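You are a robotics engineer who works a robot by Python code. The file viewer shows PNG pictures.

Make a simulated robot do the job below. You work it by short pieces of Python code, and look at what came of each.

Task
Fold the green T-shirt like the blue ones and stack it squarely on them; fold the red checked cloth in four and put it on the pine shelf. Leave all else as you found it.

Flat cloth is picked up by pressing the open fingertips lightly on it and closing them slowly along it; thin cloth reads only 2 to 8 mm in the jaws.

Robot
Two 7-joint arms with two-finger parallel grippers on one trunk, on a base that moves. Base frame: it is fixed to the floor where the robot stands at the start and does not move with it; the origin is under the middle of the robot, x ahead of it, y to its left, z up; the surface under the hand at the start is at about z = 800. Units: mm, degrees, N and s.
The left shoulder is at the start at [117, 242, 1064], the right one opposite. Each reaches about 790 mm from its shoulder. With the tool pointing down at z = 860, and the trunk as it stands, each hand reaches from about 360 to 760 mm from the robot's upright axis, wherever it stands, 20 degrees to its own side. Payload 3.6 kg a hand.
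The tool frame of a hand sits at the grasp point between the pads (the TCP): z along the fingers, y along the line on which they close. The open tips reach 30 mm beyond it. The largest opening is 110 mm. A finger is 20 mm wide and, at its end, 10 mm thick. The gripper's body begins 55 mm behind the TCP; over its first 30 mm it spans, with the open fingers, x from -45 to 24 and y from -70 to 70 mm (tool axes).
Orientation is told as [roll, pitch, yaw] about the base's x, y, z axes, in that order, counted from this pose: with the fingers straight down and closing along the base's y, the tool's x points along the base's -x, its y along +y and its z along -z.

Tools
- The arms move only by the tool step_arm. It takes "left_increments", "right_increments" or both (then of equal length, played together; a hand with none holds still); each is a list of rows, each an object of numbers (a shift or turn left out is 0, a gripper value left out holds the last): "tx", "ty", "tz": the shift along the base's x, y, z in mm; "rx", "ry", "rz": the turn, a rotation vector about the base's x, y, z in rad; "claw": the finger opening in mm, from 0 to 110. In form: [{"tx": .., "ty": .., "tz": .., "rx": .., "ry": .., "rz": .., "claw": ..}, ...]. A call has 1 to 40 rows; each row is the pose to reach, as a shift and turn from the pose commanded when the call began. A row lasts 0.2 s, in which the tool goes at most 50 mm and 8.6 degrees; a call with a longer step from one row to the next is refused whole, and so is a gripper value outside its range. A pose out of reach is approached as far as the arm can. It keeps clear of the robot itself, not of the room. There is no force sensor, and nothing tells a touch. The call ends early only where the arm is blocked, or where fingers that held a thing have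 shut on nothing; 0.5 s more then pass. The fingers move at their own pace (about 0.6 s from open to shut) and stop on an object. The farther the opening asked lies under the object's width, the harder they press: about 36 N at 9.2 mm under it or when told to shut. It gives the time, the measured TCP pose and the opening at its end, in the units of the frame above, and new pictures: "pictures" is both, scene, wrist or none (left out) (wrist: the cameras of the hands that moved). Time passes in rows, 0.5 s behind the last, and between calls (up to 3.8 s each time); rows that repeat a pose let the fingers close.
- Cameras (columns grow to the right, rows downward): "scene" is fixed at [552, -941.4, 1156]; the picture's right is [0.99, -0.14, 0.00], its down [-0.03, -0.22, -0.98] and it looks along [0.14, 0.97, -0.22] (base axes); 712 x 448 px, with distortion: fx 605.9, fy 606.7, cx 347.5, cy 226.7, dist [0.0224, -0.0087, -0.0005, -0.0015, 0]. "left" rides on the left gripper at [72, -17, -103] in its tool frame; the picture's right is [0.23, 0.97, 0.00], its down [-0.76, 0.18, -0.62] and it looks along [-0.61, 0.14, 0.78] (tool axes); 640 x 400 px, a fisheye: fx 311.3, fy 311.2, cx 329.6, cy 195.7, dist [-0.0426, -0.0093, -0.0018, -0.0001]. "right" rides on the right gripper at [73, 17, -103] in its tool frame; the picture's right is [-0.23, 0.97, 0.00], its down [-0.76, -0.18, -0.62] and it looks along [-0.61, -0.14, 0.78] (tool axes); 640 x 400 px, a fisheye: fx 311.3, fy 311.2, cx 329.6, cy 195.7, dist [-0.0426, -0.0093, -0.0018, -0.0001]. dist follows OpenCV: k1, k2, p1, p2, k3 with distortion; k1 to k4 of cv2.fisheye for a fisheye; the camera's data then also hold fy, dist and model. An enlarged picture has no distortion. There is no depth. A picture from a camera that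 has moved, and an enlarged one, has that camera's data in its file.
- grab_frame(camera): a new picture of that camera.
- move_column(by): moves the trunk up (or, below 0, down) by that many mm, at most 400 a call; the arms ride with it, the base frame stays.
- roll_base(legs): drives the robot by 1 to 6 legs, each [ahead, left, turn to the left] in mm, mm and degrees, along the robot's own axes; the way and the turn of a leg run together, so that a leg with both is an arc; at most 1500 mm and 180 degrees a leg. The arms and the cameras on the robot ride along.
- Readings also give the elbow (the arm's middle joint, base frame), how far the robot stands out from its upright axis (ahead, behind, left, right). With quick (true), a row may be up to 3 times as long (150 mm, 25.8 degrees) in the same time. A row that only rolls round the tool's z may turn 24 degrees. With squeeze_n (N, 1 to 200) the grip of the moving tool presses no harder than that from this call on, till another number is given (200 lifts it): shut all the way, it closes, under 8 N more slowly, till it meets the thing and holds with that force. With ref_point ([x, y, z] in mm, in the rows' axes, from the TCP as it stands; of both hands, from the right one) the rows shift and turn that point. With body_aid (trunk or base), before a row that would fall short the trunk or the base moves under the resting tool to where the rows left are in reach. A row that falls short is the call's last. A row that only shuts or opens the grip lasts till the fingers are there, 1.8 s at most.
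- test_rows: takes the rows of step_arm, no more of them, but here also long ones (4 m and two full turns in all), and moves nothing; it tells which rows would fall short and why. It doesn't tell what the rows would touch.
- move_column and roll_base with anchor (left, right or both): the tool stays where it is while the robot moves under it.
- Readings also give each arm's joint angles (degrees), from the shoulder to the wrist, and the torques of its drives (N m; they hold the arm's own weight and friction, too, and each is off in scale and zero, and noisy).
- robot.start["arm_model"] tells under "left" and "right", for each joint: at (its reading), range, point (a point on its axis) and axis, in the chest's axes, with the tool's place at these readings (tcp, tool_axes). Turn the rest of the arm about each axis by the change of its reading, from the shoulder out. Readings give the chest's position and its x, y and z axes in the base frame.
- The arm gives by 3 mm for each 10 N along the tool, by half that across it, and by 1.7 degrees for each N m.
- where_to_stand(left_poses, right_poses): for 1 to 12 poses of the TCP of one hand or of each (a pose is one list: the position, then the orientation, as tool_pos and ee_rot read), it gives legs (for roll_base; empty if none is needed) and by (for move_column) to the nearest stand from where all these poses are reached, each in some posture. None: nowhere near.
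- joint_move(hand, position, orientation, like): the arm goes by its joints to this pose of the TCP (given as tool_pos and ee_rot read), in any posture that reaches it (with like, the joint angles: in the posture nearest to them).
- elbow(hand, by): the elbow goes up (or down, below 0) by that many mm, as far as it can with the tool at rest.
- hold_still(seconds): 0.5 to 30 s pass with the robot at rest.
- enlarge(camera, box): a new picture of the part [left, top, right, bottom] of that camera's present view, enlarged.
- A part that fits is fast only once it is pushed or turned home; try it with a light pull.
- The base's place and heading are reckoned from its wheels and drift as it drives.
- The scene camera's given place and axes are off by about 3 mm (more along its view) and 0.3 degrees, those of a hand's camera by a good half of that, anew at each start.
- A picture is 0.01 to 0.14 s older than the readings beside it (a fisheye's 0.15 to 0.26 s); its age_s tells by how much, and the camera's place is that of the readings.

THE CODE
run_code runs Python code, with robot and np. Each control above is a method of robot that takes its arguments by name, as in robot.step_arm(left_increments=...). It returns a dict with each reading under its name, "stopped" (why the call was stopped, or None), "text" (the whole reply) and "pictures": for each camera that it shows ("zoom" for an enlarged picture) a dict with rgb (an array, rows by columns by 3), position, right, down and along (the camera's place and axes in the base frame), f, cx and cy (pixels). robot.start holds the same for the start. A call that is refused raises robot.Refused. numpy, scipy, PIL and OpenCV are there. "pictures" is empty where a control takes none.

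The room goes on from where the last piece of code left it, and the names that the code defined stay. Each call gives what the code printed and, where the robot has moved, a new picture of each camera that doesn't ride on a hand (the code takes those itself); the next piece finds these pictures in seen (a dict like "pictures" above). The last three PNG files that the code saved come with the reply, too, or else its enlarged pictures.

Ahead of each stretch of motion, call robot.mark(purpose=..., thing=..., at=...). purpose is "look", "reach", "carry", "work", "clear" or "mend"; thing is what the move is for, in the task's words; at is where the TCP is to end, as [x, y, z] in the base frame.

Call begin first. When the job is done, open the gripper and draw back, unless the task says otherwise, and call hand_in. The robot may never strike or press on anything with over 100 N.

Request:
begin()

```text
The code runs in /workdir/runs/start0.
t: 0.0
left_tool_pos: [444.1, 137.4, 947.1]
left_ee_rot: [0.3, -0.3, 0.1]
left_opening: 110.0
left_joint angles: [117.8, 39.3, -89.1, 120.4, 139.2, -113.5, 118.9]
left_joint torques: [8.58, -0.65, 6.02, -1.41, -0.02, 0.15, 0.04]
left_elbow: [372.0, 416.9, 1118.1]
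right_tool_pos: [375.0, -165.9, 953.8]
right_ee_rot: [0.0, 0.4, 0.3]
right_opening: 110.0
right_joint angles: [109.4, 46.5, -75.2, 135.7, -119.0, 124.8, -133.1]
right_joint torques: [11.19, -0.63, 4.65, -1.62, -0.08, -0.17, -0.03]
right_elbow: [352.0, -448.2, 1086.0]
trunk travel left (down, up): [-182.0, 581.0]
robot x, y, heading: [-2.4, -1.8, -0.3]
stands out: [500.0, 270.0, 480.0, 520.0]
chest position: [98.6, 0.1, 1069.1]
chest axes: [[0.9621, 0.0, -0.2728], [0.0, 1.0, 0.0], [0.2728, 0.0, 0.9621]]
at 0 s; pictures: scene
```

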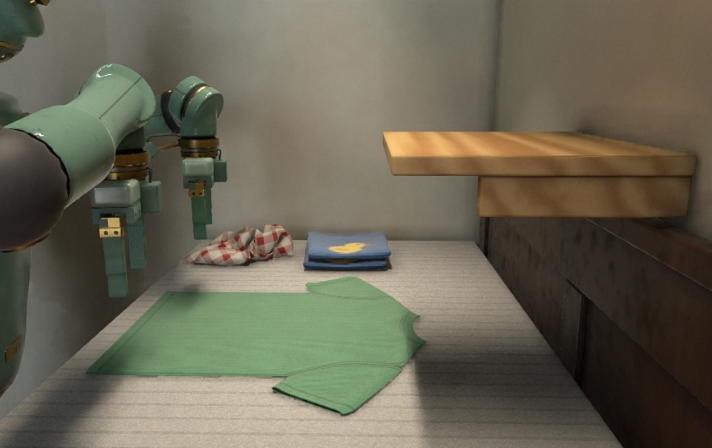

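```python
from PIL import Image
import cv2, json
print({k:v for k,v in robot.start.items() if k not in('pictures','text')})
def save(p,name,scale=1):
    im=Image.fromarray(p['rgb'])
    if scale!=1: im=im.resize((int(im.width*scale),int(im.height*scale)),Image.LANCZOS)
    im.save(name)
P0={}
for c in ['scene','left','right']:
    r=robot.grab_frame(camera=c); P0[c]=r['pictures'][c]
    print(c,{k:v for k,v in P0[c].items() if k!='rgb'})
    save(P0[c],c+'.png',2)
```

```text
{'stopped': None, 't': 0.0, 'left_tool_pos': [444.1, 137.4, 947.1], 'left_ee_rot': [0.3, -0.3, 0.1], 'left_opening': 110.0, 'left_joint angles': [117.8, 39.3, -89.1, 120.4, 139.2, -113.5, 118.9], 'left_joint torques': [8.58, -0.65, 6.02, -1.41, -0.02, 0.15, 0.04], 'left_elbow': [372.0, 416.9, 1118.1], 'right_tool_pos': [375.0, -165.9, 953.8], 'right_ee_rot': [0.0, 0.4, 0.3], 'right_opening': 110.0, 'right_joint angles': [109.4, 46.5, -75.2, 135.7, -119.0, 124.8, -133.1], 'right_joint torques': [11.19, -0.63, 4.65, -1.62, -0.08, -0.17, -0.03], 'right_elbow': [352.0, -448.2, 1086.0], 'trunk travel left (down, up)': [-182.0, 581.0], 'robot x, y, heading': [-2.4, -1.8, -0.3], 'stands out': [500.0, 270.0, 480.0, 520.0], 'chest position': [98.6, 0.1, 1069.1], 'chest axes': [[0.9621, 0.0, -0.2728], [0.0, 1.0, 0.0], [0.2728, 0.0, 0.9621]], 'arm_model': {'left': {'at': [117.76, 39.26, -89.11, 120.37, 139.24, -113.49, 118.93], 'range': [[-66.0, 170.0], [-23.0, 147.0], [-147.0, 147.0], [2.0, 144.0], [-164.0, 164.0], [-164.0, 164.0], [-172.0, 172.0]], 'point': [[19.3, 173.7, 0.1], [19.3, 241.7, 0.1], [83.4, 301.0, 33.9], [249.1, 416.6, 121.8], [286.5, 330.1, 143.1], [312.0, 136.6, 159.6], [327.3, 136.8, 106.8]], 'axis': [[0.0, -1.0, 0.0], [-0.4663, 0.0, 0.8846], [-0.685, -0.6328, -0.3611], [0.475, -0.0121, -0.8799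], [-0.1303, 0.9879, -0.0839], [-0.8687, 0.4147, 0.2708], [-0.2785, -0.0045, 0.9604]], 'slides': [False, False, False, False, False, False, False], 'tcp': [364.9, 137.4, -22.9], 'tool_axes': [[-0.9604, -0.0026, -0.2785], [-0.0038, 1.0, 0.0035], [0.2785, 0.0045, -0.9604]]}, 'right': {'at': [109.39, 46.46, -75.21, 135.74, -119.01, 124.78, -133.07], 'range': [[-66.0, 170.0], [-23.0, 147.0], [-147.0, 147.0], [2.0, 144.0], [-164.0, 164.0], [-164.0, 164.0], [-172.0, 172.0]], 'point': [[19.3, -173.7, 0.1], [19.2, -241.7, 0.1], [80.1, -309.5, 21.6], [238.7, -448.4, 85.4], [258.2, -358.6, 115.4], [245.8, -165.9, 148.0], [260.4, -165.9, 95.0]], 'axis': [[0.0, -1.0, 0.0], [0.3326, 0.0, -0.9431], [0.6496, -0.7249, 0.2292], [-0.4962, -0.1759, 0.8502], [-0.0633, 0.984, 0.1666], [-0.4791, 0.5879, -0.6518], [0.267, -0.0001, -0.9637]], 'slides': [False, False, False, False, False, False, False], 'tcp': [296.5, -165.9, -35.1], 'tool_axes': [[-0.9637, -0.0054, -0.267], [-0.0052, 1.0, -0.0016], [0.267, -0.0001, -0.9637]]}}}
scene {'position': array([ 552. , -941.4, 1156. ]), 'right': array([ 0.9903, -0.1388,  0.    ]), 'down': array([-0.0304, -0.217 , -0.9757]), 'along': array([ 0.1354,  0.9662, -0.2191]), 'f': 605.9, 'cx': 347.5, 'cy': 226.7, 'fy': 606.7, 'dist': array([ 0.0224, -0.0087, -0.0005, -0.0015,  0.    ]), 'model': 'radial', 'age_s': 0.03}
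left {'position': array([ 370.4,  119.7, 1050.3]), 'right': array([-0.2306,  0.973 ,  0.0028]), 'down': array([0.757 , 0.1777, 0.6287]), 'along': array([ 0.6114,  0.1471, -0.7776]), 'f': 311.3, 'cx': 329.6, 'cy': 195.7, 'fy': 311.2, 'dist': array([-0.0426, -0.0093, -0.0018, -0.0001]), 'model': 'fisheye', 'age_s': 0.244}
right {'position': array([ 303.7, -149.1, 1058.1]), 'right': array([ 0.2214,  0.9752, -0.0016]), 'down': array([ 0.7662, -0.1729,  0.6189]), 'along': array([ 0.6033, -0.1382, -0.7855]), 'f': 311.3, 'cx': 329.6, 'cy': 195.7, 'fy': 311.2, 'dist': array([-0.0426, -0.0093, -0.0018, -0.0001]), 'model': 'fisheye', 'age_s': 0.214}
at 0 s; pictures: scene.png, left.png, right.png
```

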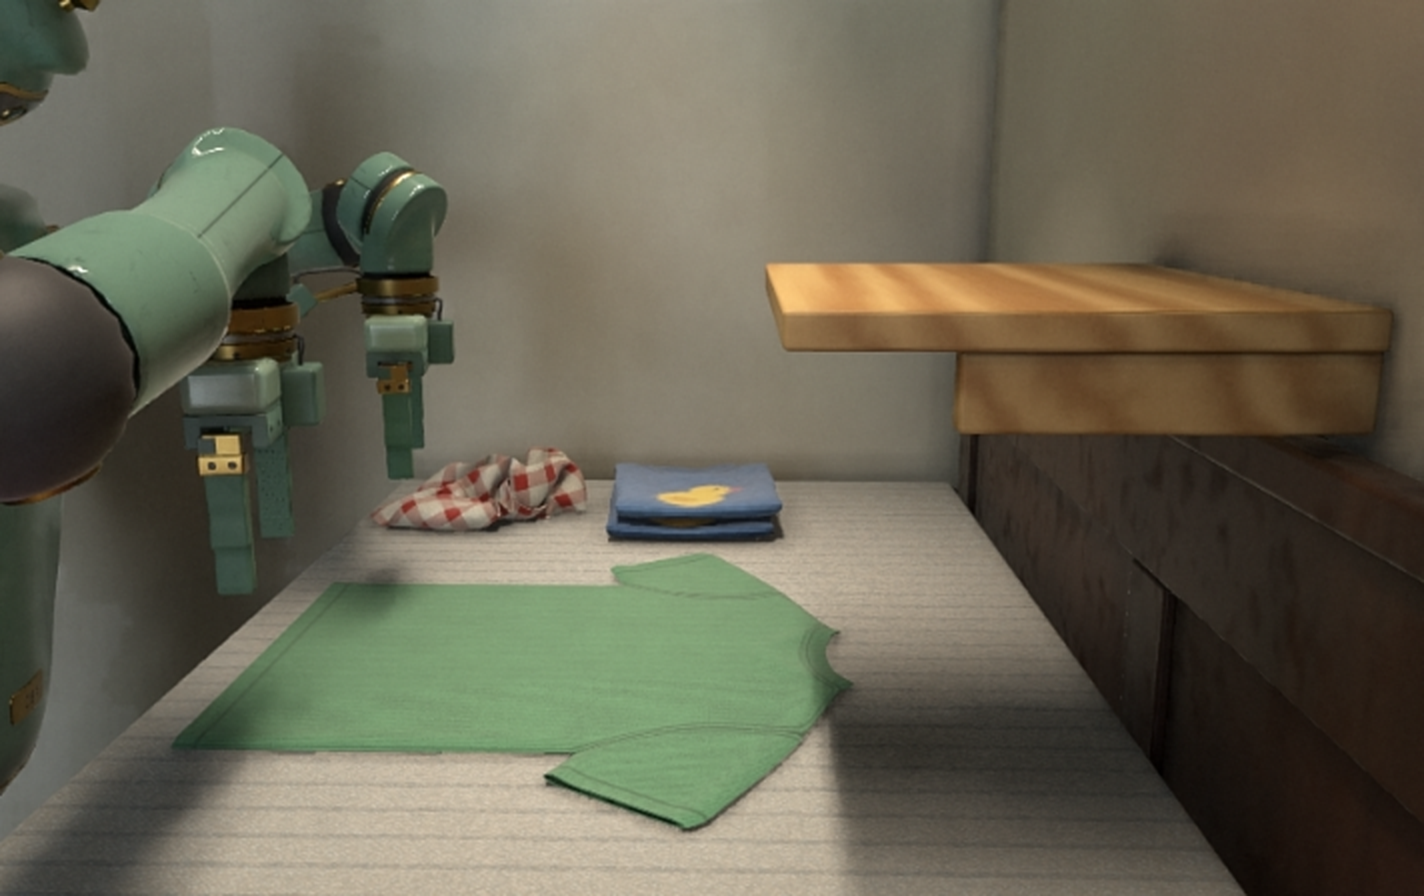

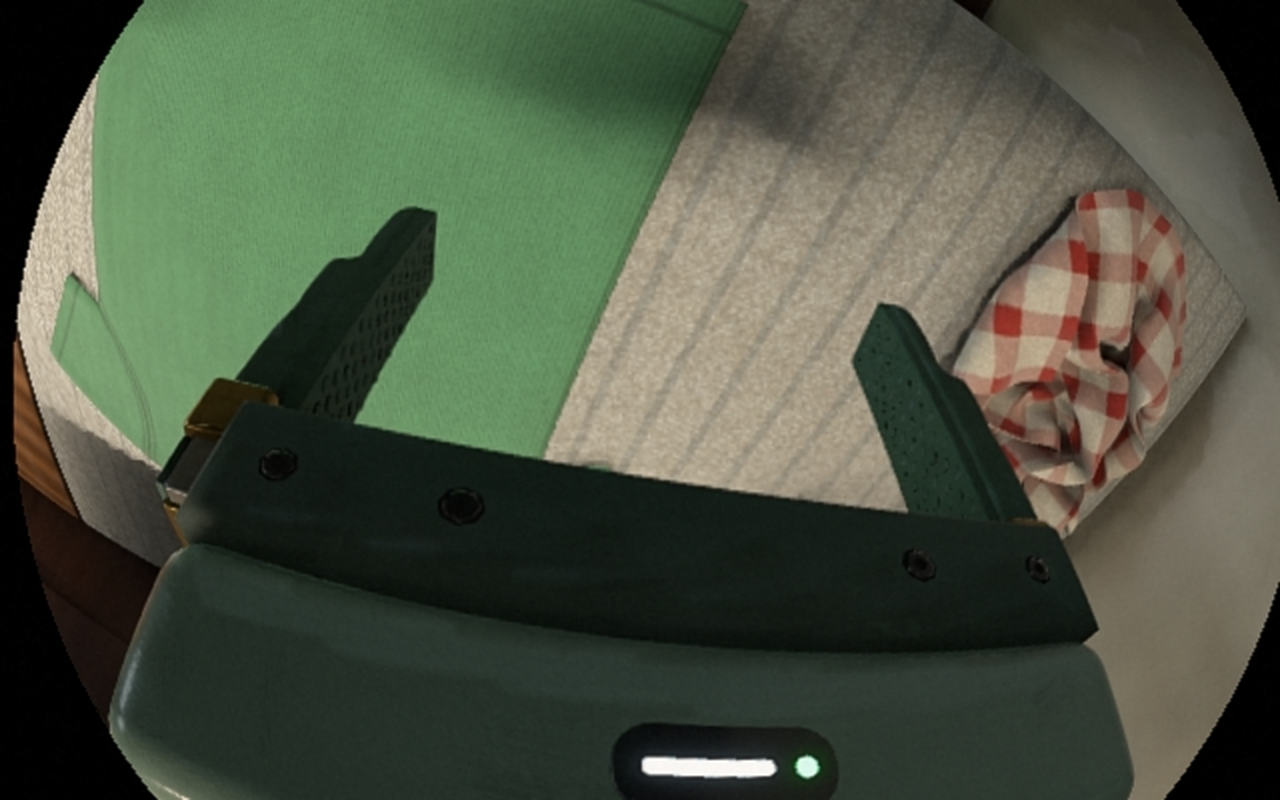

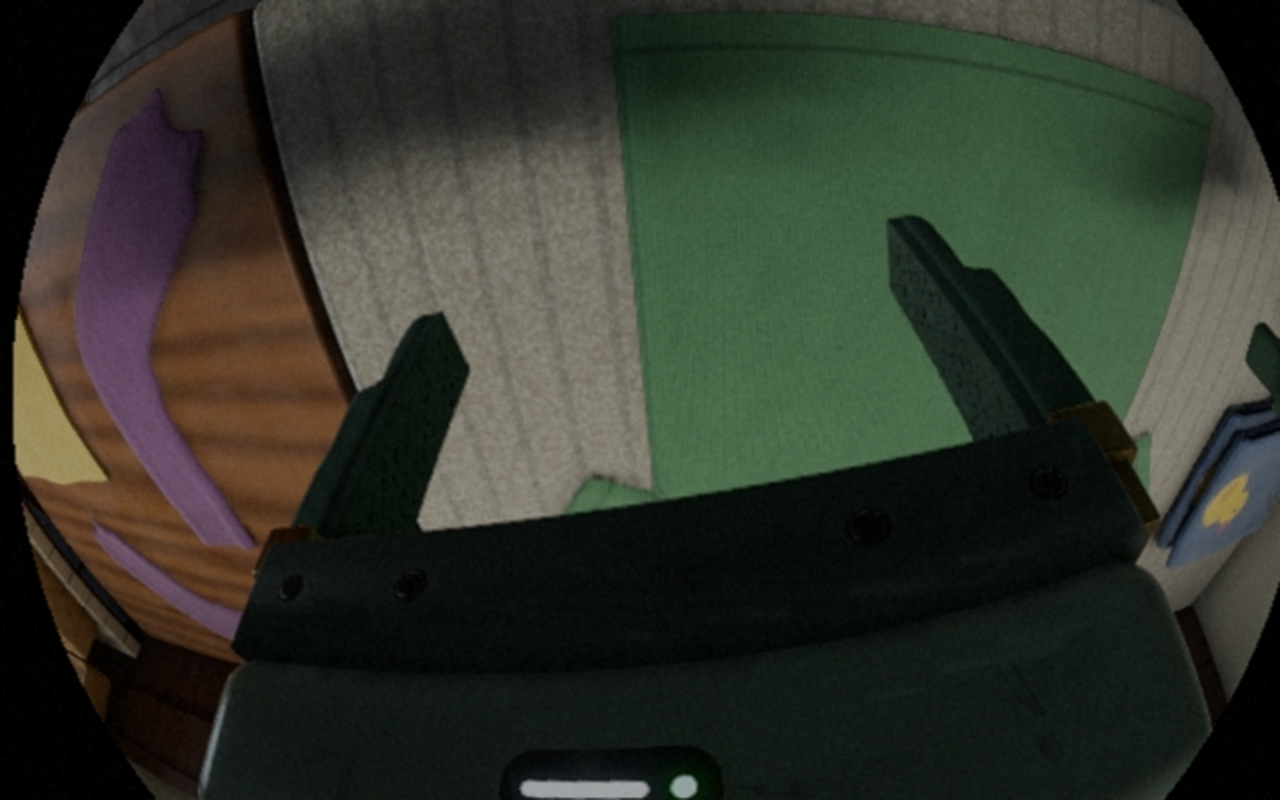

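```python
def project(p,X):
    X=np.asarray(X,float); sh=X.shape[:-1]; X=X.reshape(-1,3)
    d=X-p['position']; x=d@p['right']; y=d@p['down']; z=d@p['along']
    fx=p['f']; fy=p.get('fy',fx); m=p.get('model'); k=p.get('dist')
    if m=='fisheye':
        r=np.hypot(x,y); th=np.arctan2(r,z); t2=th*th
        thd=th*(1+k[0]*t2+k[1]*t2**2+k[2]*t2**3+k[3]*t2**4)
        s=np.where(r>1e-9,thd/np.maximum(r,1e-9),0); u=x*s; v=y*s
        bad=th>1.35
    else:
        a=x/z;b=y/z; u=a;v=b; bad=z<=0
        if k is not None:
            r2=a*a+b*b; rad=1+k[0]*r2+k[1]*r2**2+k[4]*r2**3
            u=a*rad+2*k[2]*a*b+k[3]*(r2+2*a*a); v=b*rad+k[2]*(r2+2*b*b)+2*k[3]*a*b
            bad=bad|(r2>1.0)
    uv=np.stack([u*fx+p['cx'],v*fy+p['cy']],-1); uv[bad]=-1000
    return uv.reshape(sh+(2,))
def ray(p,u,v):
    fx=p['f']; fy=p.get('fy',fx); m=p.get('model'); k=p.get('dist')
    K=np.array([[fx,0,p['cx']],[0,fy,p['cy']],[0,0,1.]])
    pt=np.array([[[u,v]]],float)
    if m=='fisheye': a,b=cv2.fisheye.undistortPoints(pt,K,np.array(k,float))[0,0]
    elif k is not None: a,b=cv2.undistortPoints(pt,K,np.array(k,float))[0,0]
    else: a,b=(u-p['cx'])/fx,(v-p['cy'])/fy
    d=a*p['right']+b*p['down']+p['along']; return d/np.linalg.norm(d)
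def onz(p,u,v,z=800):
    d=ray(p,u,v); return p['position']+d*(z-p['position'][2])/d[2]
def tri(obs):
    A=np.zeros((3,3));b=np.zeros(3)
    for p,u,v in obs:
        d=ray(p,u,v); M=np.eye(3)-np.outer(d,d); A+=M; b+=M@p['position']
    X=np.linalg.solve(A,b)
    return X,[float(np.linalg.norm(np.cross(X-p['position'],ray(p,u,v)))) for p,u,v in obs]
def ortho(p,z=800,xr=(250,1000),yr=(-500,750),s=1.0,grid=50,name=None,gain=1.0):
    # picture: up = +x, left = +y
    xs=np.arange(xr[1],xr[0],-1/s); ys=np.arange(yr[1],yr[0],-1/s)
    X,Y=np.meshgrid(xs,ys,indexing='ij')
    uv=project(p,np.stack([X,Y,np.full_like(X,z)],-1)).astype(np.float32)
    im=cv2.remap(p['rgb'],uv[...,0],uv[...,1],cv2.INTER_CUBIC)
    im=np.clip(im*gain,0,255).astype(np.uint8).copy()
    if grid:
        ov=im.copy()
        for x in range(int(np.ceil(xr[0]/grid))*grid,xr[1]+1,grid):
            r=int(round((xr[1]-x)*s)); cv2.line(ov,(0,r),(im.shape[1],r),(255,255,0),1)
        for y in range(int(np.ceil(yr[0]/grid))*grid,yr[1]+1,grid):
            c=int(round((yr[1]-y)*s)); cv2.line(ov,(c,0),(c,im.shape[0]),(255,255,0),1)
        im=cv2.addWeighted(ov,0.3,im,0.7,0)
        for x in range(int(np.ceil(xr[0]/grid))*grid,xr[1]+1,grid):
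            r=int(round((xr[1]-x)*s)); cv2.putText(im,str(x),(2,r-2),0,0.4,(255,255,255),1)
        for y in range(int(np.ceil(yr[0]/grid))*grid,yr[1]+1,grid):
            c=int(round((yr[1]-y)*s)); cv2.putText(im,str(y),(c+2,12),0,0.4,(255,255,255),1)
    if name: Image.fromarray(im).save(name)
    return im
ortho(P0['scene'],name='o1.png');ortho(P0['left'],name='o2.png');ortho(P0['right'],name='o3.png',gain=1.5);
```

```text
at 0 s; pictures: o1.png, o2.png, o3.png
```

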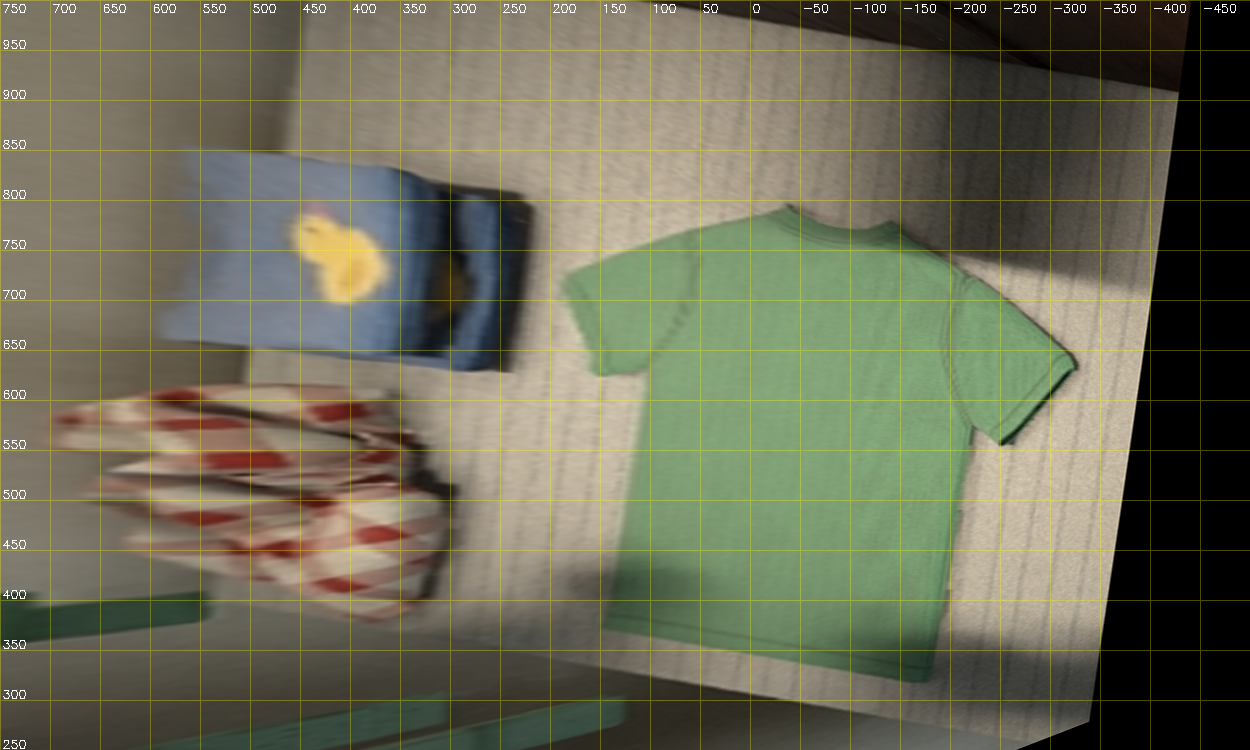

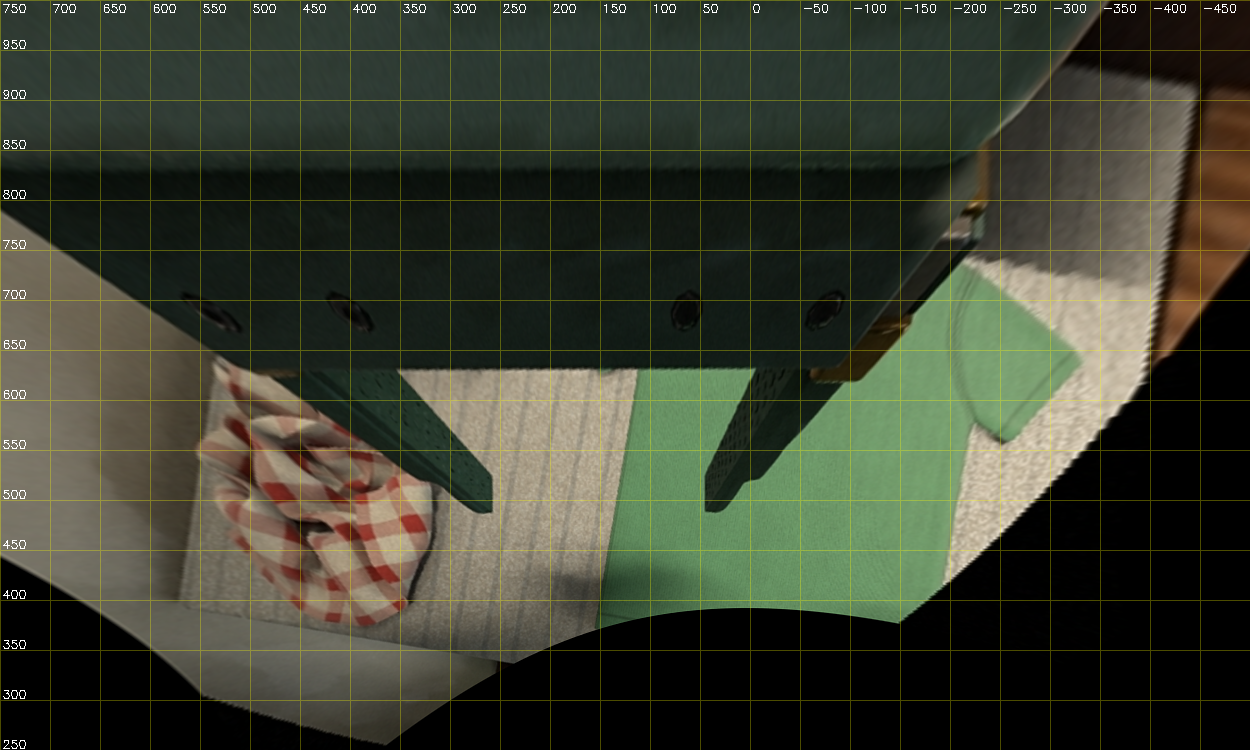

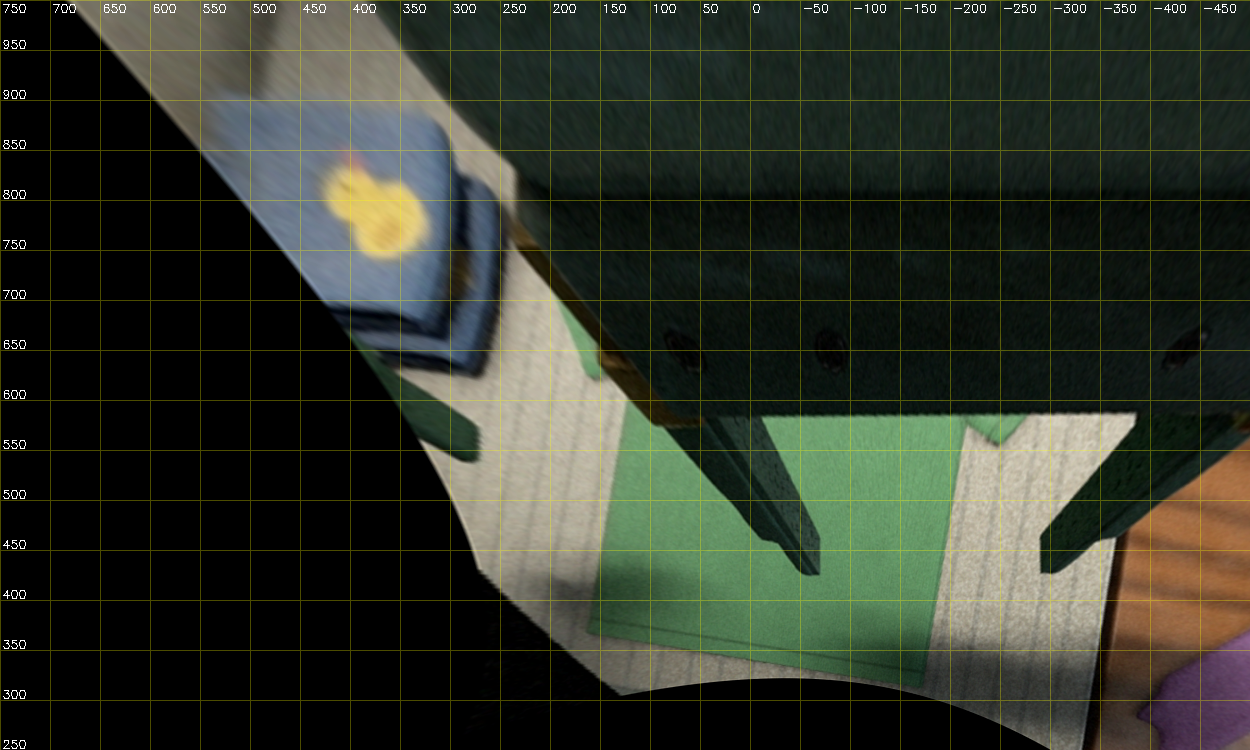

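```python
Z1=robot.enlarge(camera='scene',box=[290,215,410,290])['pictures']['zoom']; save(Z1,'z1.png')
Z2=robot.enlarge(camera='scene',box=[180,205,300,280])['pictures']['zoom']; save(Z2,'z2.png')
Z3=robot.enlarge(camera='right',box=[540,180,640,300])['pictures']['zoom']; save(Z3,'z3.png')
print(Z1['rgb'].shape,{k:v for k,v in Z1.items() if k!='rgb'})
```

```text
(449, 712, 3) {'position': array([ 552. , -941.4, 1156. ]), 'right': array([ 0.9903, -0.1388,  0.    ]), 'down': array([-0.0304, -0.217 , -0.9757]), 'along': array([ 0.1354,  0.9662, -0.2191]), 'f': 3595.0, 'cx': 341.1, 'cy': 71.6, 'age_s': 0.03}
at 0 s; pictures: z1.png, z2.png, z3.png
```

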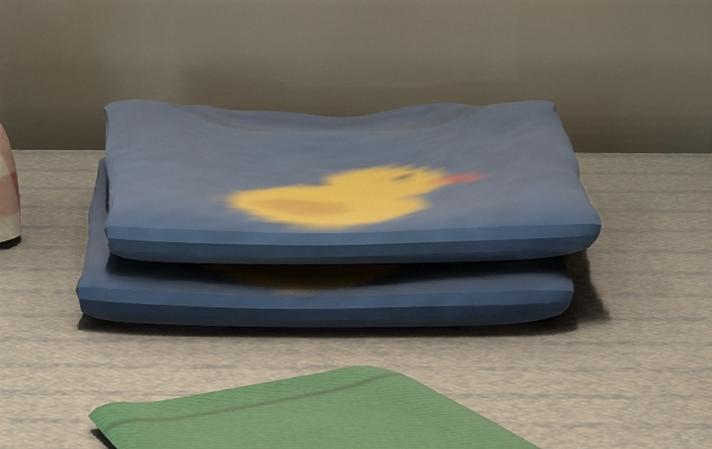

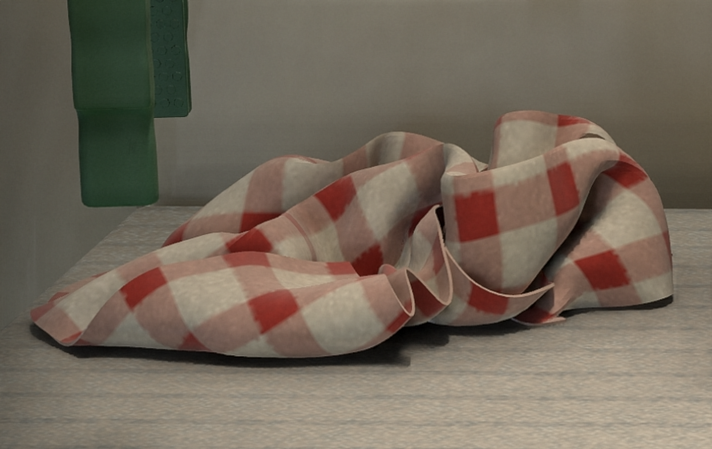

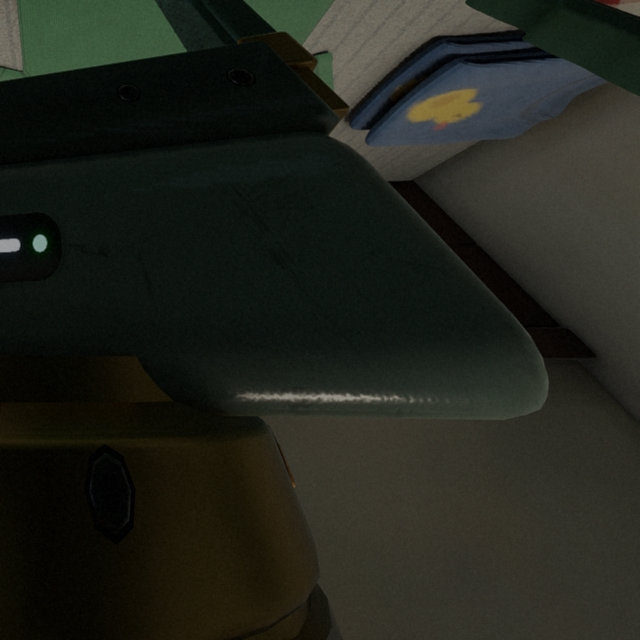

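```python
Z4=robot.enlarge(camera='scene',box=[290,260,450,360])['pictures']['zoom']; save(Z4,'z1.png',1.5)
Z5=robot.enlarge(camera='scene',box=[260,320,440,430])['pictures']['zoom']; save(Z5,'z2.png',1.5)
Z6=robot.enlarge(camera='right',box=[570,195,640,290])['pictures']['zoom']; save(Z6,'z3.png',1.5)
print({k:v for k,v in Z6.items() if k!='rgb'})
```

```text
{'position': array([ 303.7, -149.1, 1058.1]), 'right': array([ 0.2214,  0.9752, -0.0016]), 'down': array([ 0.7662, -0.1729,  0.6189]), 'along': array([ 0.6033, -0.1382, -0.7855]), 'f': 297.9, 'cx': 1.0, 'cy': 1.0, 'age_s': 0.214}
at 0 s; pictures: z1.png, z2.png, z3.png
```

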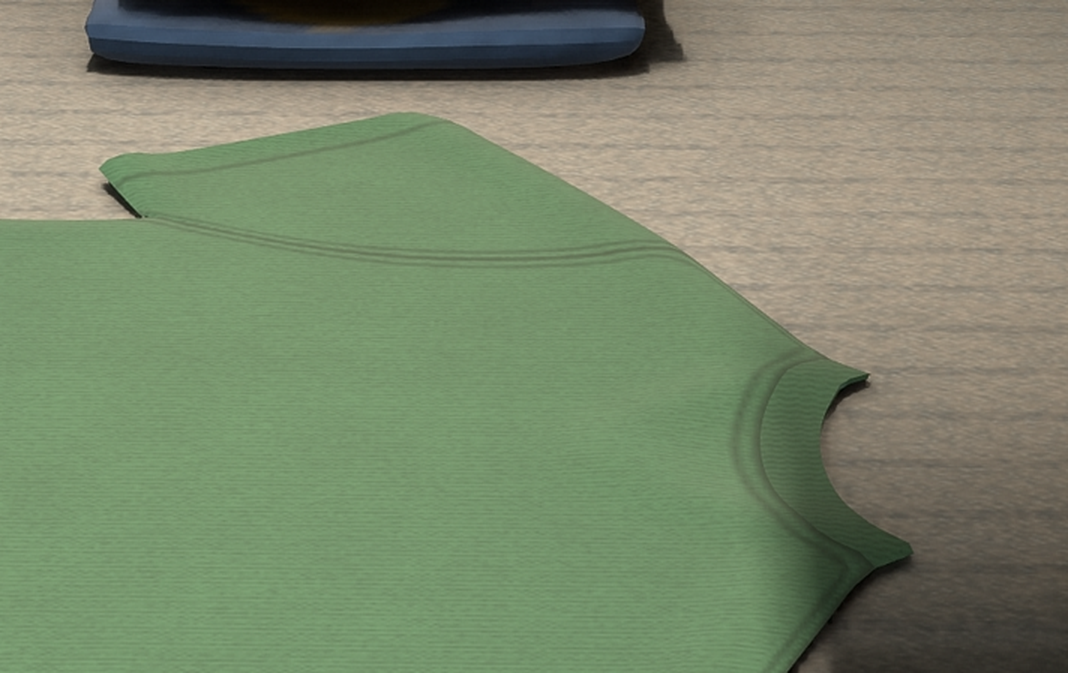

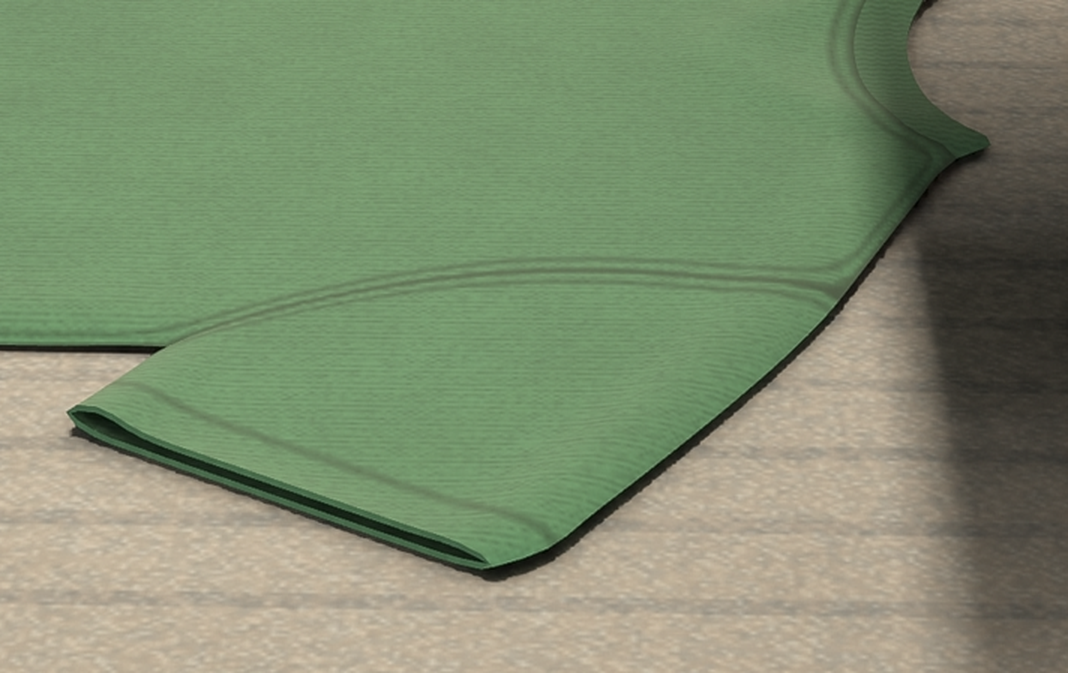

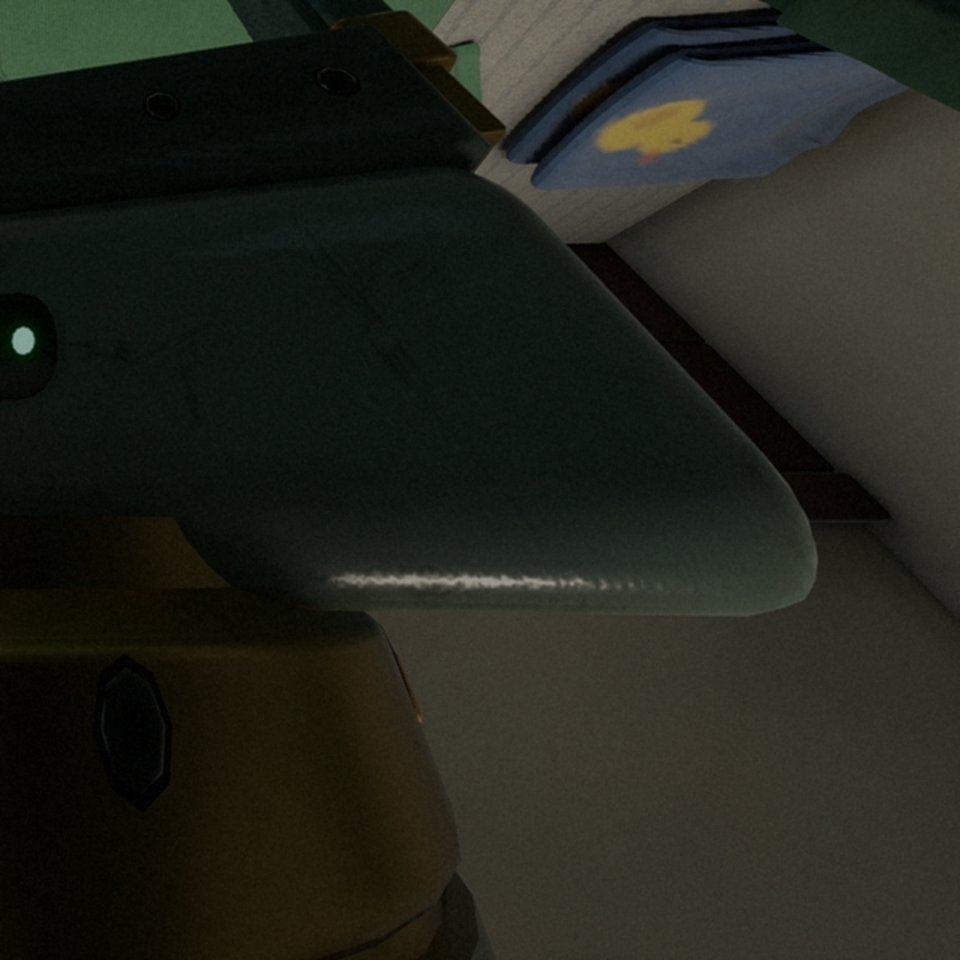

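```python
from scipy.optimize import least_squares
from scipy.spatial.transform import Rotation as Rot
def h(u,v,s=2): return ((u+.5)/s-.5,(v+.5)/s-.5)
obs={'hemR':{'scene':h(172,747),'right':h(614,16)},
'hemL':{'scene':h(333,584),'left':h(747,3),'right':h(1214,105)},
'slRlo':{'scene':h(544,777),'left':h(72,272),'right':h(594,476)},
'slRhi':{'scene':h(690,828),'left':h(51,360)},
'pitR':{'scene':h(578,752),'left':h(99,303),'right':h(653,492)},
'slLlo':{'scene':h(612,568),'right':h(1149,433)},
'tFL':{'scene':h(951,483),'right':h(1197,608)},
'tNL':{'scene':h(400,479),'left':h(1247,315)}}
dzs={'hemR':2,'hemL':2,'slRlo':5,'slRhi':4,'pitR':2,'slLlo':5,'tFL':0,'tNL':0}
def adj(p,c):
    q=dict(p); Rm=Rot.from_rotvec(c[3:6]).as_matrix()
    q['position']=p['position']+c[:3]
    for k in('right','down','along'): q[k]=Rm@p[k]
    return q
names=list(obs); cams=['scene','left','right']
def res(x):
    z=x[0]; C=x[1:19].reshape(3,6); XY=x[19:].reshape(-1,2); r=[]
    for i,n in enumerate(names):
        for c,uv in obs[n].items():
            r+=list((project(adj(P0[c],C[cams.index(c)]),[XY[i,0],XY[i,1],z+dzs[n]])-uv)/0.7)
    r+=list(C[0,:3]/3)+list(C[0,3:]/0.005)
    for j in(1,2): r+=list(C[j,:3]/2.5)+list(C[j,3:]/0.005)
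    return np.array(r)
x0=np.r_[800,np.zeros(18),np.concatenate([onz(P0['scene'],*obs[n]['scene'])[:2] for n in names])]
s=least_squares(res,x0,x_scale=np.r_[1,[1,1,1,.003,.003,.003]*3,np.ones(2*len(names))])
np.set_printoptions(precision=1,suppress=True,linewidth=150)
print('z',s.x[0],'sd',np.sqrt(np.linalg.inv(s.jac.T@s.jac)[0,0]));C=s.x[1:19].reshape(3,6);print(C[:,:3],np.degrees(C[:,3:]).round(2).tolist());print(s.fun)
for n,xy in zip(names,s.x[19:].reshape(-1,2)): print(n,xy)
CS=C[0].copy()
```

```text
z 800.0360696976829 sd 2.048578562184174
[[-1.9 -0.1  2.8]
 [-1.5  0.8  0.2]
 [ 2.8 -0.7 -2.1]] [[0.23, -0.36, 0.1], [0.02, 0.29, 0.21], [-0.12, -0.15, -0.16]]
[-0.5  0.1  0.2  0.3  0.2 -0.2  0.3  0.4 -1.1 -0.7 -1.3 -1.7 -1.8  1.9 -0.2  0.2  1.8 -0.7  0.8 -3.6 -0.4  1.8  0.5  1.2  0.3 -0.8 -1.2  2.1  1.3
  1.9 -0.1 -1.5 -1.1 -0.7  1.6 -0.1  0.5 -1.  -0.6 -0.   0.9  0.8 -1.2  0.3 -0.6  0.3  0.1  0.1  1.   0.7  1.1 -0.3 -0.8 -0.4 -0.5 -0.6]
hemR [ 316. -171.]
hemL [369.1 156.2]
slRlo [ 553.  -246.8]
slRhi [ 636.7 -319. ]
pitR [ 575.9 -216.4]
slLlo [622.5 153.9]
tFL [1074.3  484. ]
tNL [391.  574.3]
at 0 s; pictures: none, as the robot has not moved
```

```python
CR=C[2].copy(); CL=C[1].copy()
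TH=np.radians(-8.0)
U=np.array([np.cos(TH),np.sin(TH),0]);V=np.array([-np.sin(TH),np.cos(TH),0]);Zv=np.array([0,0,1.])
RT=np.stack([U,V,Zv],1)
def t2b(p): return RT@np.asarray(p,float)
def b2t(p): return RT.T@np.asarray(p,float)
def totab(p):
    q=dict(p)
    for k in('position','right','down','along'): q[k]=RT.T@p[k]
    return q
def sc(p): return totab(adj(p,CS))
z1=sc(Z1); z6=totab(adj(Z6,CR))
for n,a,b in [('top near-left',(106,232),(662,60)),('top near-right',(601,230),(535,182)),('top far-right',(553,101),(790,177)),('beak',(484,177),(641,164)),('bottom near-left',(78,295),(645,28)),('bottom near-right',(572,292),(507,156))]:
    print(n,tri([(z1,*a),(z6,*h(*b,1.5))]))
for zz in (835,840,845,850): print(zz,onz(z1,106,101,zz),onz(z1,553,101,zz))
print('shadow',onz(z1,80,330),onz(z1,572,333))
ortho(sc(P0['scene']),z=803,xr=(280,1000),yr=(-320,600),s=1.4,name='o1.png');
z4=sc(Z4);z5=sc(Z5)
for n,a in [('slLlo',(100,170)),('slLhi',(420,114)),('pitL',(143,217)),('shL',(672,246)),('colL',(868,376)),('colR',(912,551)),('neckL',(812,350)),('neckR',(875,568)),('colmid',(822,440))]: print(n,onz(z4,*h(*a,1.5),804))
for n,a in [('slRlo',(68,412)),('slRhi',(488,567)),('pitR',(168,346)),('shR',(838,295))]: print(n,onz(z5,*h(*a,1.5),804))
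for n,xy in zip(names,s.x[19:].reshape(-1,2)): print(n,b2t([*xy,800]))
```

```text
top near-left (array([593.1, 339.3, 836.1]), [3.5330700989866335, 3.5330700989867694])
top near-right (array([765.6, 365.1, 831.2]), [3.31030279169419, 3.3103027916942924])
top far-right (array([761.2, 573.8, 834.1]), [0.7618508618333677, 0.761850861833371])
beak (array([726.9, 422.1, 837.3]), [1.839509700049015, 1.8395097000490281])
bottom near-left (array([583., 344., 813.]), [2.770031490625759, 2.770031490625725])
bottom near-right (array([754.4, 351.2, 811.2]), [4.582711908931947, 4.582711908931787])
835 [579.6 561.5 835. ] [760.6 566.3 835. ]
840 [581.1 539.6 840. ] [759.3 544.4 840. ]
845 [582.5 517.7 845. ] [758.  522.4 845. ]
850 [584.  495.9 850. ] [756.7 500.4 850. ]
shadow [583.8 354.4 800. ] [756.1 354.3 800. ]
slLlo [594.9 243.8 804. ]
slLhi [686.3 299.7 804. ]
pitL [609.6 202.2 804. ]
shL [753.3 180.5 804. ]
colL [794.8  83.4 804. ]
colR [792.2 -24.  804. ]
neckL [782.9 101.4 804. ]
neckR [782.9 -33.4 804. ]
colmid [779.1  41.1 804. ]
slRlo [ 582.6 -167.1  804. ]
slRhi [ 670.6 -228.7  804. ]
pitR [ 600.4 -136.7  804. ]
shR [ 747.6 -109.7  804. ]
hemR [ 336.7 -125.4  800. ]
hemL [343.8 206.  800. ]
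slRlo [ 582.  -167.5  800. ]
slRhi [ 674.9 -227.3  800. ]
pitR [ 600.4 -134.2  800. ]
slLlo [595. 239. 800.]
tFL [996.5 628.8 800. ]
tNL [307.3 623.2 800. ]
at 0 s; pictures: o1.png
```

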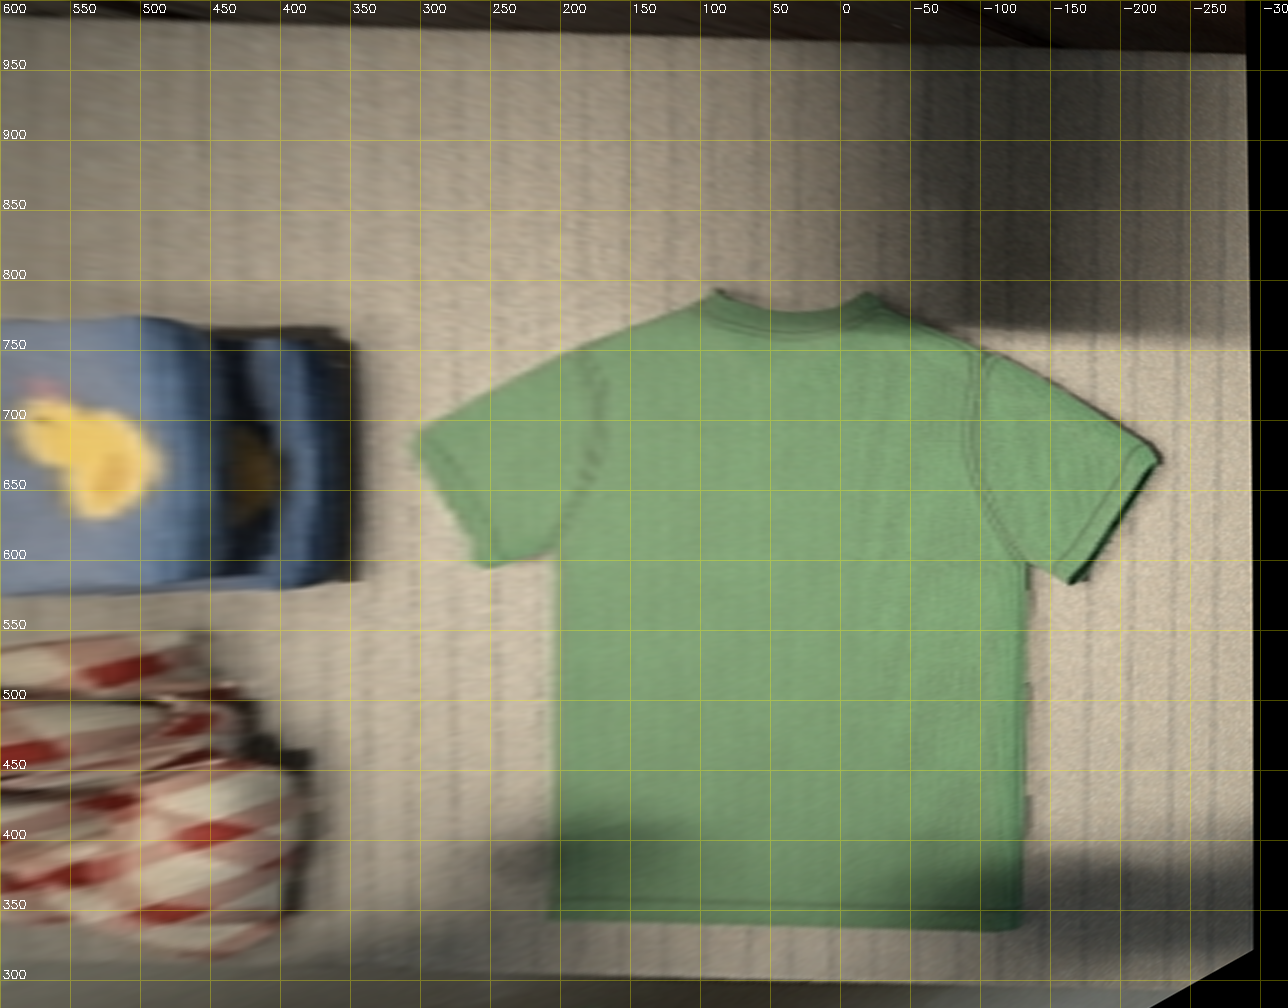

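```python
TH=np.radians(-9.3)
U=np.array([np.cos(TH),np.sin(TH),0]);V=np.array([-np.sin(TH),np.cos(TH),0]);RT=np.stack([U,V,Zv],1)
S0=sc(P0['scene']); z6=totab(adj(Z6,CR))
Z7=robot.enlarge(camera='scene',box=[440,120,560,260])['pictures']['zoom']; save(Z7,'z1.png',1.5)
def inter2(p1,d1,p2,d2):
    t=np.linalg.solve(np.stack([d1[:2],-d2[:2]],1),p2[:2]-p1[:2]); return p1[:2]+t[0]*d1[:2]
for a in [(989,230),(993,100)]:
  for b in [(900,560),(950,610)]:
    print(inter2(S0['position'],ray(S0,*h(*a)),z6['position'],ray(z6,*h(*b,1.5))))
def onu(p,u,v,uu):
    d=ray(p,u,v); return p['position']+d*(uu-p['position'][0])/d[0]
for w in (980,1000,1020):
    a=onu(S0,*h(1391,311),w); b=onu(S0,*h(1150,264),w)
    print(w,a,b,onz(S0,*h(783,313),a[2]),onz(S0,*h(766,264),a[2]),onu(S0,*h(1389,350),w))
Z8=robot.enlarge(camera='scene',box=[370,100,712,260])['pictures']['zoom']; save(Z8,'z2.png',1.5)
```

```text
[1013.5  659.9]
[1013.7  660.8]
[1008.   653.9]
[1008.2  654.8]
980 [ 980.  -311.3 1108.3] [ 980.    -9.5 1110. ] [ 719.1 -337.  1108.3] [ 722.6   -7.3 1108.3] [ 980.  -313.7 1091.9]
1000 [1000.  -274.1 1104.8] [1000.    48.8 1106.6] [ 720.8 -301.7 1104.8] [ 724.6   51.2 1104.8] [1000.  -276.7 1087.2]
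1020 [1020.  -237.  1101.2] [1020.   107.1 1103.1] [ 722.5 -266.4 1101.2] [ 726.5  109.6 1101.2] [1020.  -239.8 1082.5]
at 0 s; pictures: z1.png, z2.png
```

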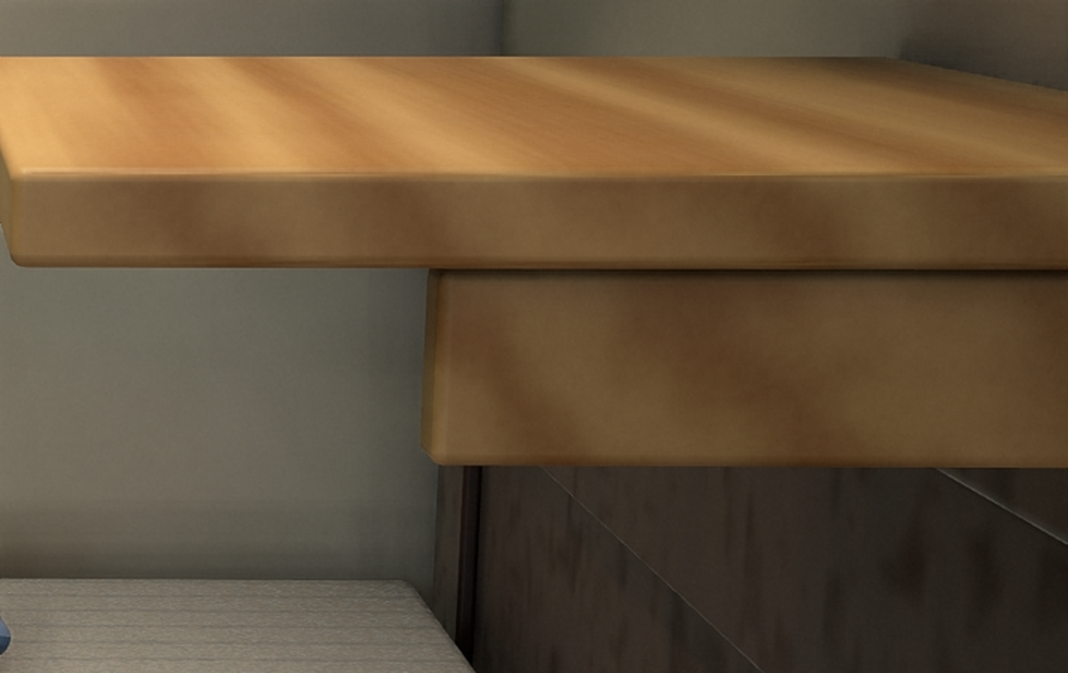

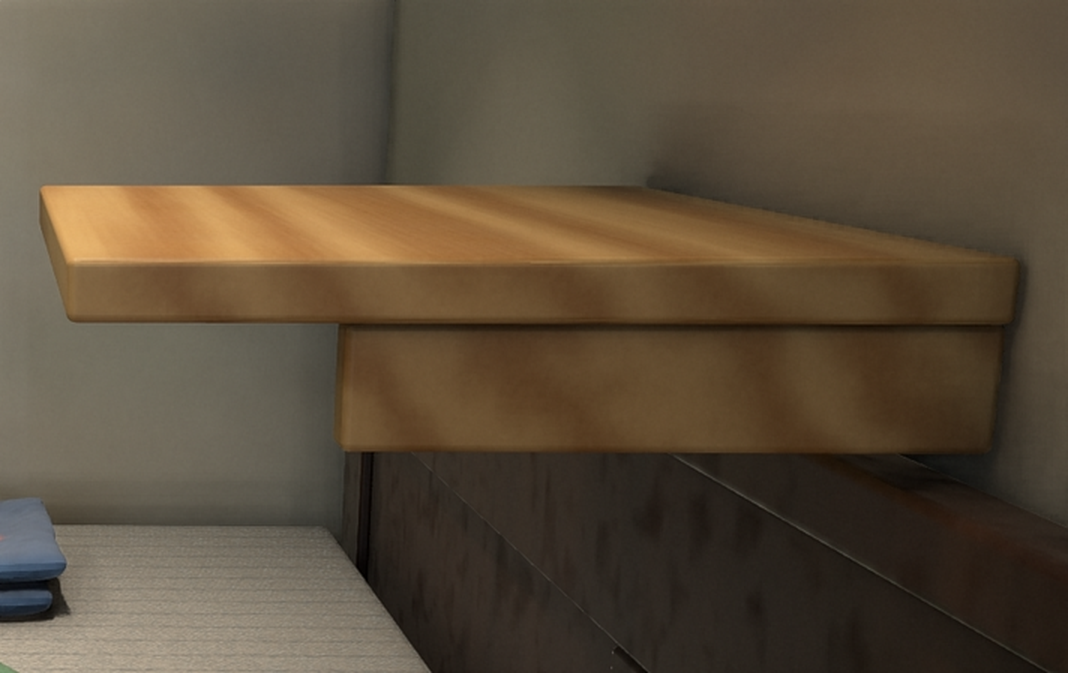

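```python
from scipy.spatial.transform import Slerp
from scipy.interpolate import PchipInterpolator
R0=np.diag([-1.,1,-1])
def Rb(rpy): return Rot.from_euler('xyz',rpy,degrees=True).as_matrix()@R0
def Rt(yaw=0,pitch=0,roll=0):
    # in table axes: yaw about z, then pitch about own closing axis, then roll about own forward axis
    return RT@Rot.from_euler('ZYX',[yaw,pitch,roll],degrees=True).as_matrix()@R0
def pose(tip,yaw=0,pitch=0,roll=0,claw=None):
    R=Rt(yaw,pitch,roll); return (t2b(tip)-30*R[:,2],R,claw)
CMD={s_:(np.array(robot.start[s_+'_tool_pos']),Rb(robot.start[s_+'_ee_rot']),110.) for s_ in('left','right')}
LAST=robot.start
def rows(side,poses):
    p0,Rc,_=CMD[side]; out=[]
    for p,R,c in poses:
        d=p-p0; rv=Rot.from_matrix(R@Rc.T).as_rotvec()
        r=dict(tx=float(d[0]),ty=float(d[1]),tz=float(d[2]),rx=float(rv[0]),ry=float(rv[1]),rz=float(rv[2]))
        if c is not None: r['claw']=float(np.clip(c,0,110))
        out.append(r)
    return out
def tipT(side,r=None):
    r=r or LAST; R=Rb(r[side+'_ee_rot']); return b2t(np.array(r[side+'_tool_pos'])+30*R[:,2])
def state(side,cmd=True):
    p,R,c=CMD[side]; e=Rot.from_matrix(RT.T@R@R0.T).as_euler('ZYX',degrees=True)
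    return np.r_[b2t(p+30*R[:,2]),e,c]
def report(r):
    print('t',r['t'],'stopped',r['stopped'])
    for s_ in('left','right'):
        e=Rot.from_matrix(RT.T@Rb(r[s_+'_ee_rot'])@R0.T).as_euler('ZYX',degrees=True)
        print(s_,'tip',tipT(s_,r),'ypr',e,'err',b2t(np.array(r[s_+'_tool_pos'])-CMD[s_][0]),'open',r[s_+'_opening'],'elbow',b2t(r[s_+'_elbow']),'\n   q',r[s_+'_joint angles'],'tau',r[s_+'_joint torques'])
    print('chest',r.get('chest position'),'base',r.get('robot x, y, heading'),r.get('stands out'))
def go(left=None,right=None,test=False,quiet=False,**kw):
    global LAST
    a={}
    if left is not None: a['left_increments']=rows('left',left)
    if right is not None: a['right_increments']=rows('right',right)
    if test:
        r=robot.test_rows(**a); print(r['text']); return r
    r=robot.step_arm(**a,**kw); LAST=r
    for s_,ps in(('left',left),('right',right)):
        if ps is not None:
            cl=[q[2] for q in ps if q[2] is not None]
            CMD[s_]=(ps[-1][0],ps[-1][1],cl[-1] if cl else CMD[s_][2])
    if r['stopped']: print(r['text'])
    if not quiet: report(r)
    return r
def path(side,keys,n,ts=None,ease=True,claw=True,start=None):
    # keys: list of [u,v,z,yaw,pitch,roll,claw]; starts at commanded pose
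    K=np.array([state(side) if start is None else start]+[list(k) for k in keys],float)
    if ts is None:
        d=np.maximum(np.linalg.norm(np.diff(K[:,:3],axis=0),axis=1),3*np.abs(np.diff(K[:,3:6],axis=0)).max(1))+1e-3
        ts=np.r_[0,np.cumsum(d)]/d.sum()
    else: ts=np.r_[0,ts]/ts[-1]
    f=PchipInterpolator(ts,K); t=np.arange(1,n+1)/n
    if ease: t=0.5*t+0.5*(0.5-0.5*np.cos(np.pi*t))
    return [pose(k[:3],k[3],k[4],k[5],k[6] if claw else None) for k in f(t)]
def P(k): return pose(k[:3],k[3],k[4],k[5],k[6] if len(k)>6 else None)
print(state('left'),state('right'))
print('left fold')
go(left=[P([668,298,840,0,0,0]),P([668,298,800,0,0,0]),P([668,134,930,0,-15,15]),P([668,-10,812,0,-15,35])],
   right=[P([370,200,840,0,0,0]),P([370,200,800,0,0,0]),P([370,134,850,0,0,15]),P([370,80,812,0,0,35])],test=True)
print('right fold')
go(right=[P([668,-200,840,0,-10,0]),P([668,-200,800,0,0,0]),P([668,-38,930,0,-15,-15]),P([668,106,815,0,-15,-35])],
   left=[P([370,-104,840,0,0,0]),P([370,-104,800,0,0,0]),P([370,-38,850,0,0,-15]),P([370,16,812,0,0,-35])],test=True);
```

```text
[416.2 207.5 917.1   9.4  -0.3   0.3 110. ] [ 396.7 -103.2  923.8    9.6    0.4    0.   110. ]
left fold
left hand would fall short: row 4 (row 4: joint 2 at its end (1 is at the shoulder); short by 120.0 mm and 12.0 degrees; no clear posture reaches the last pose from here; it does with the base 0.0 mm ahead and -100.0 to the left and the trunk moved by -150.0; with body_aid the robot looks for a place from which the rows are in reach)
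right fold
right hand would fall short: row 4 (row 4: joint 2, 7 at its end (1 is at the shoulder); short by 60.0 mm and 6.0 degrees; no clear posture reaches the last pose from here; it does with the base 71.0 mm ahead and 71.0 to the left; it does with the tool turned by [14.0, -20.0, 17.0] degrees about the base axes; with body_aid the robot looks for a place from which the rows are in reach)
at 0 s; pictures: scene
```

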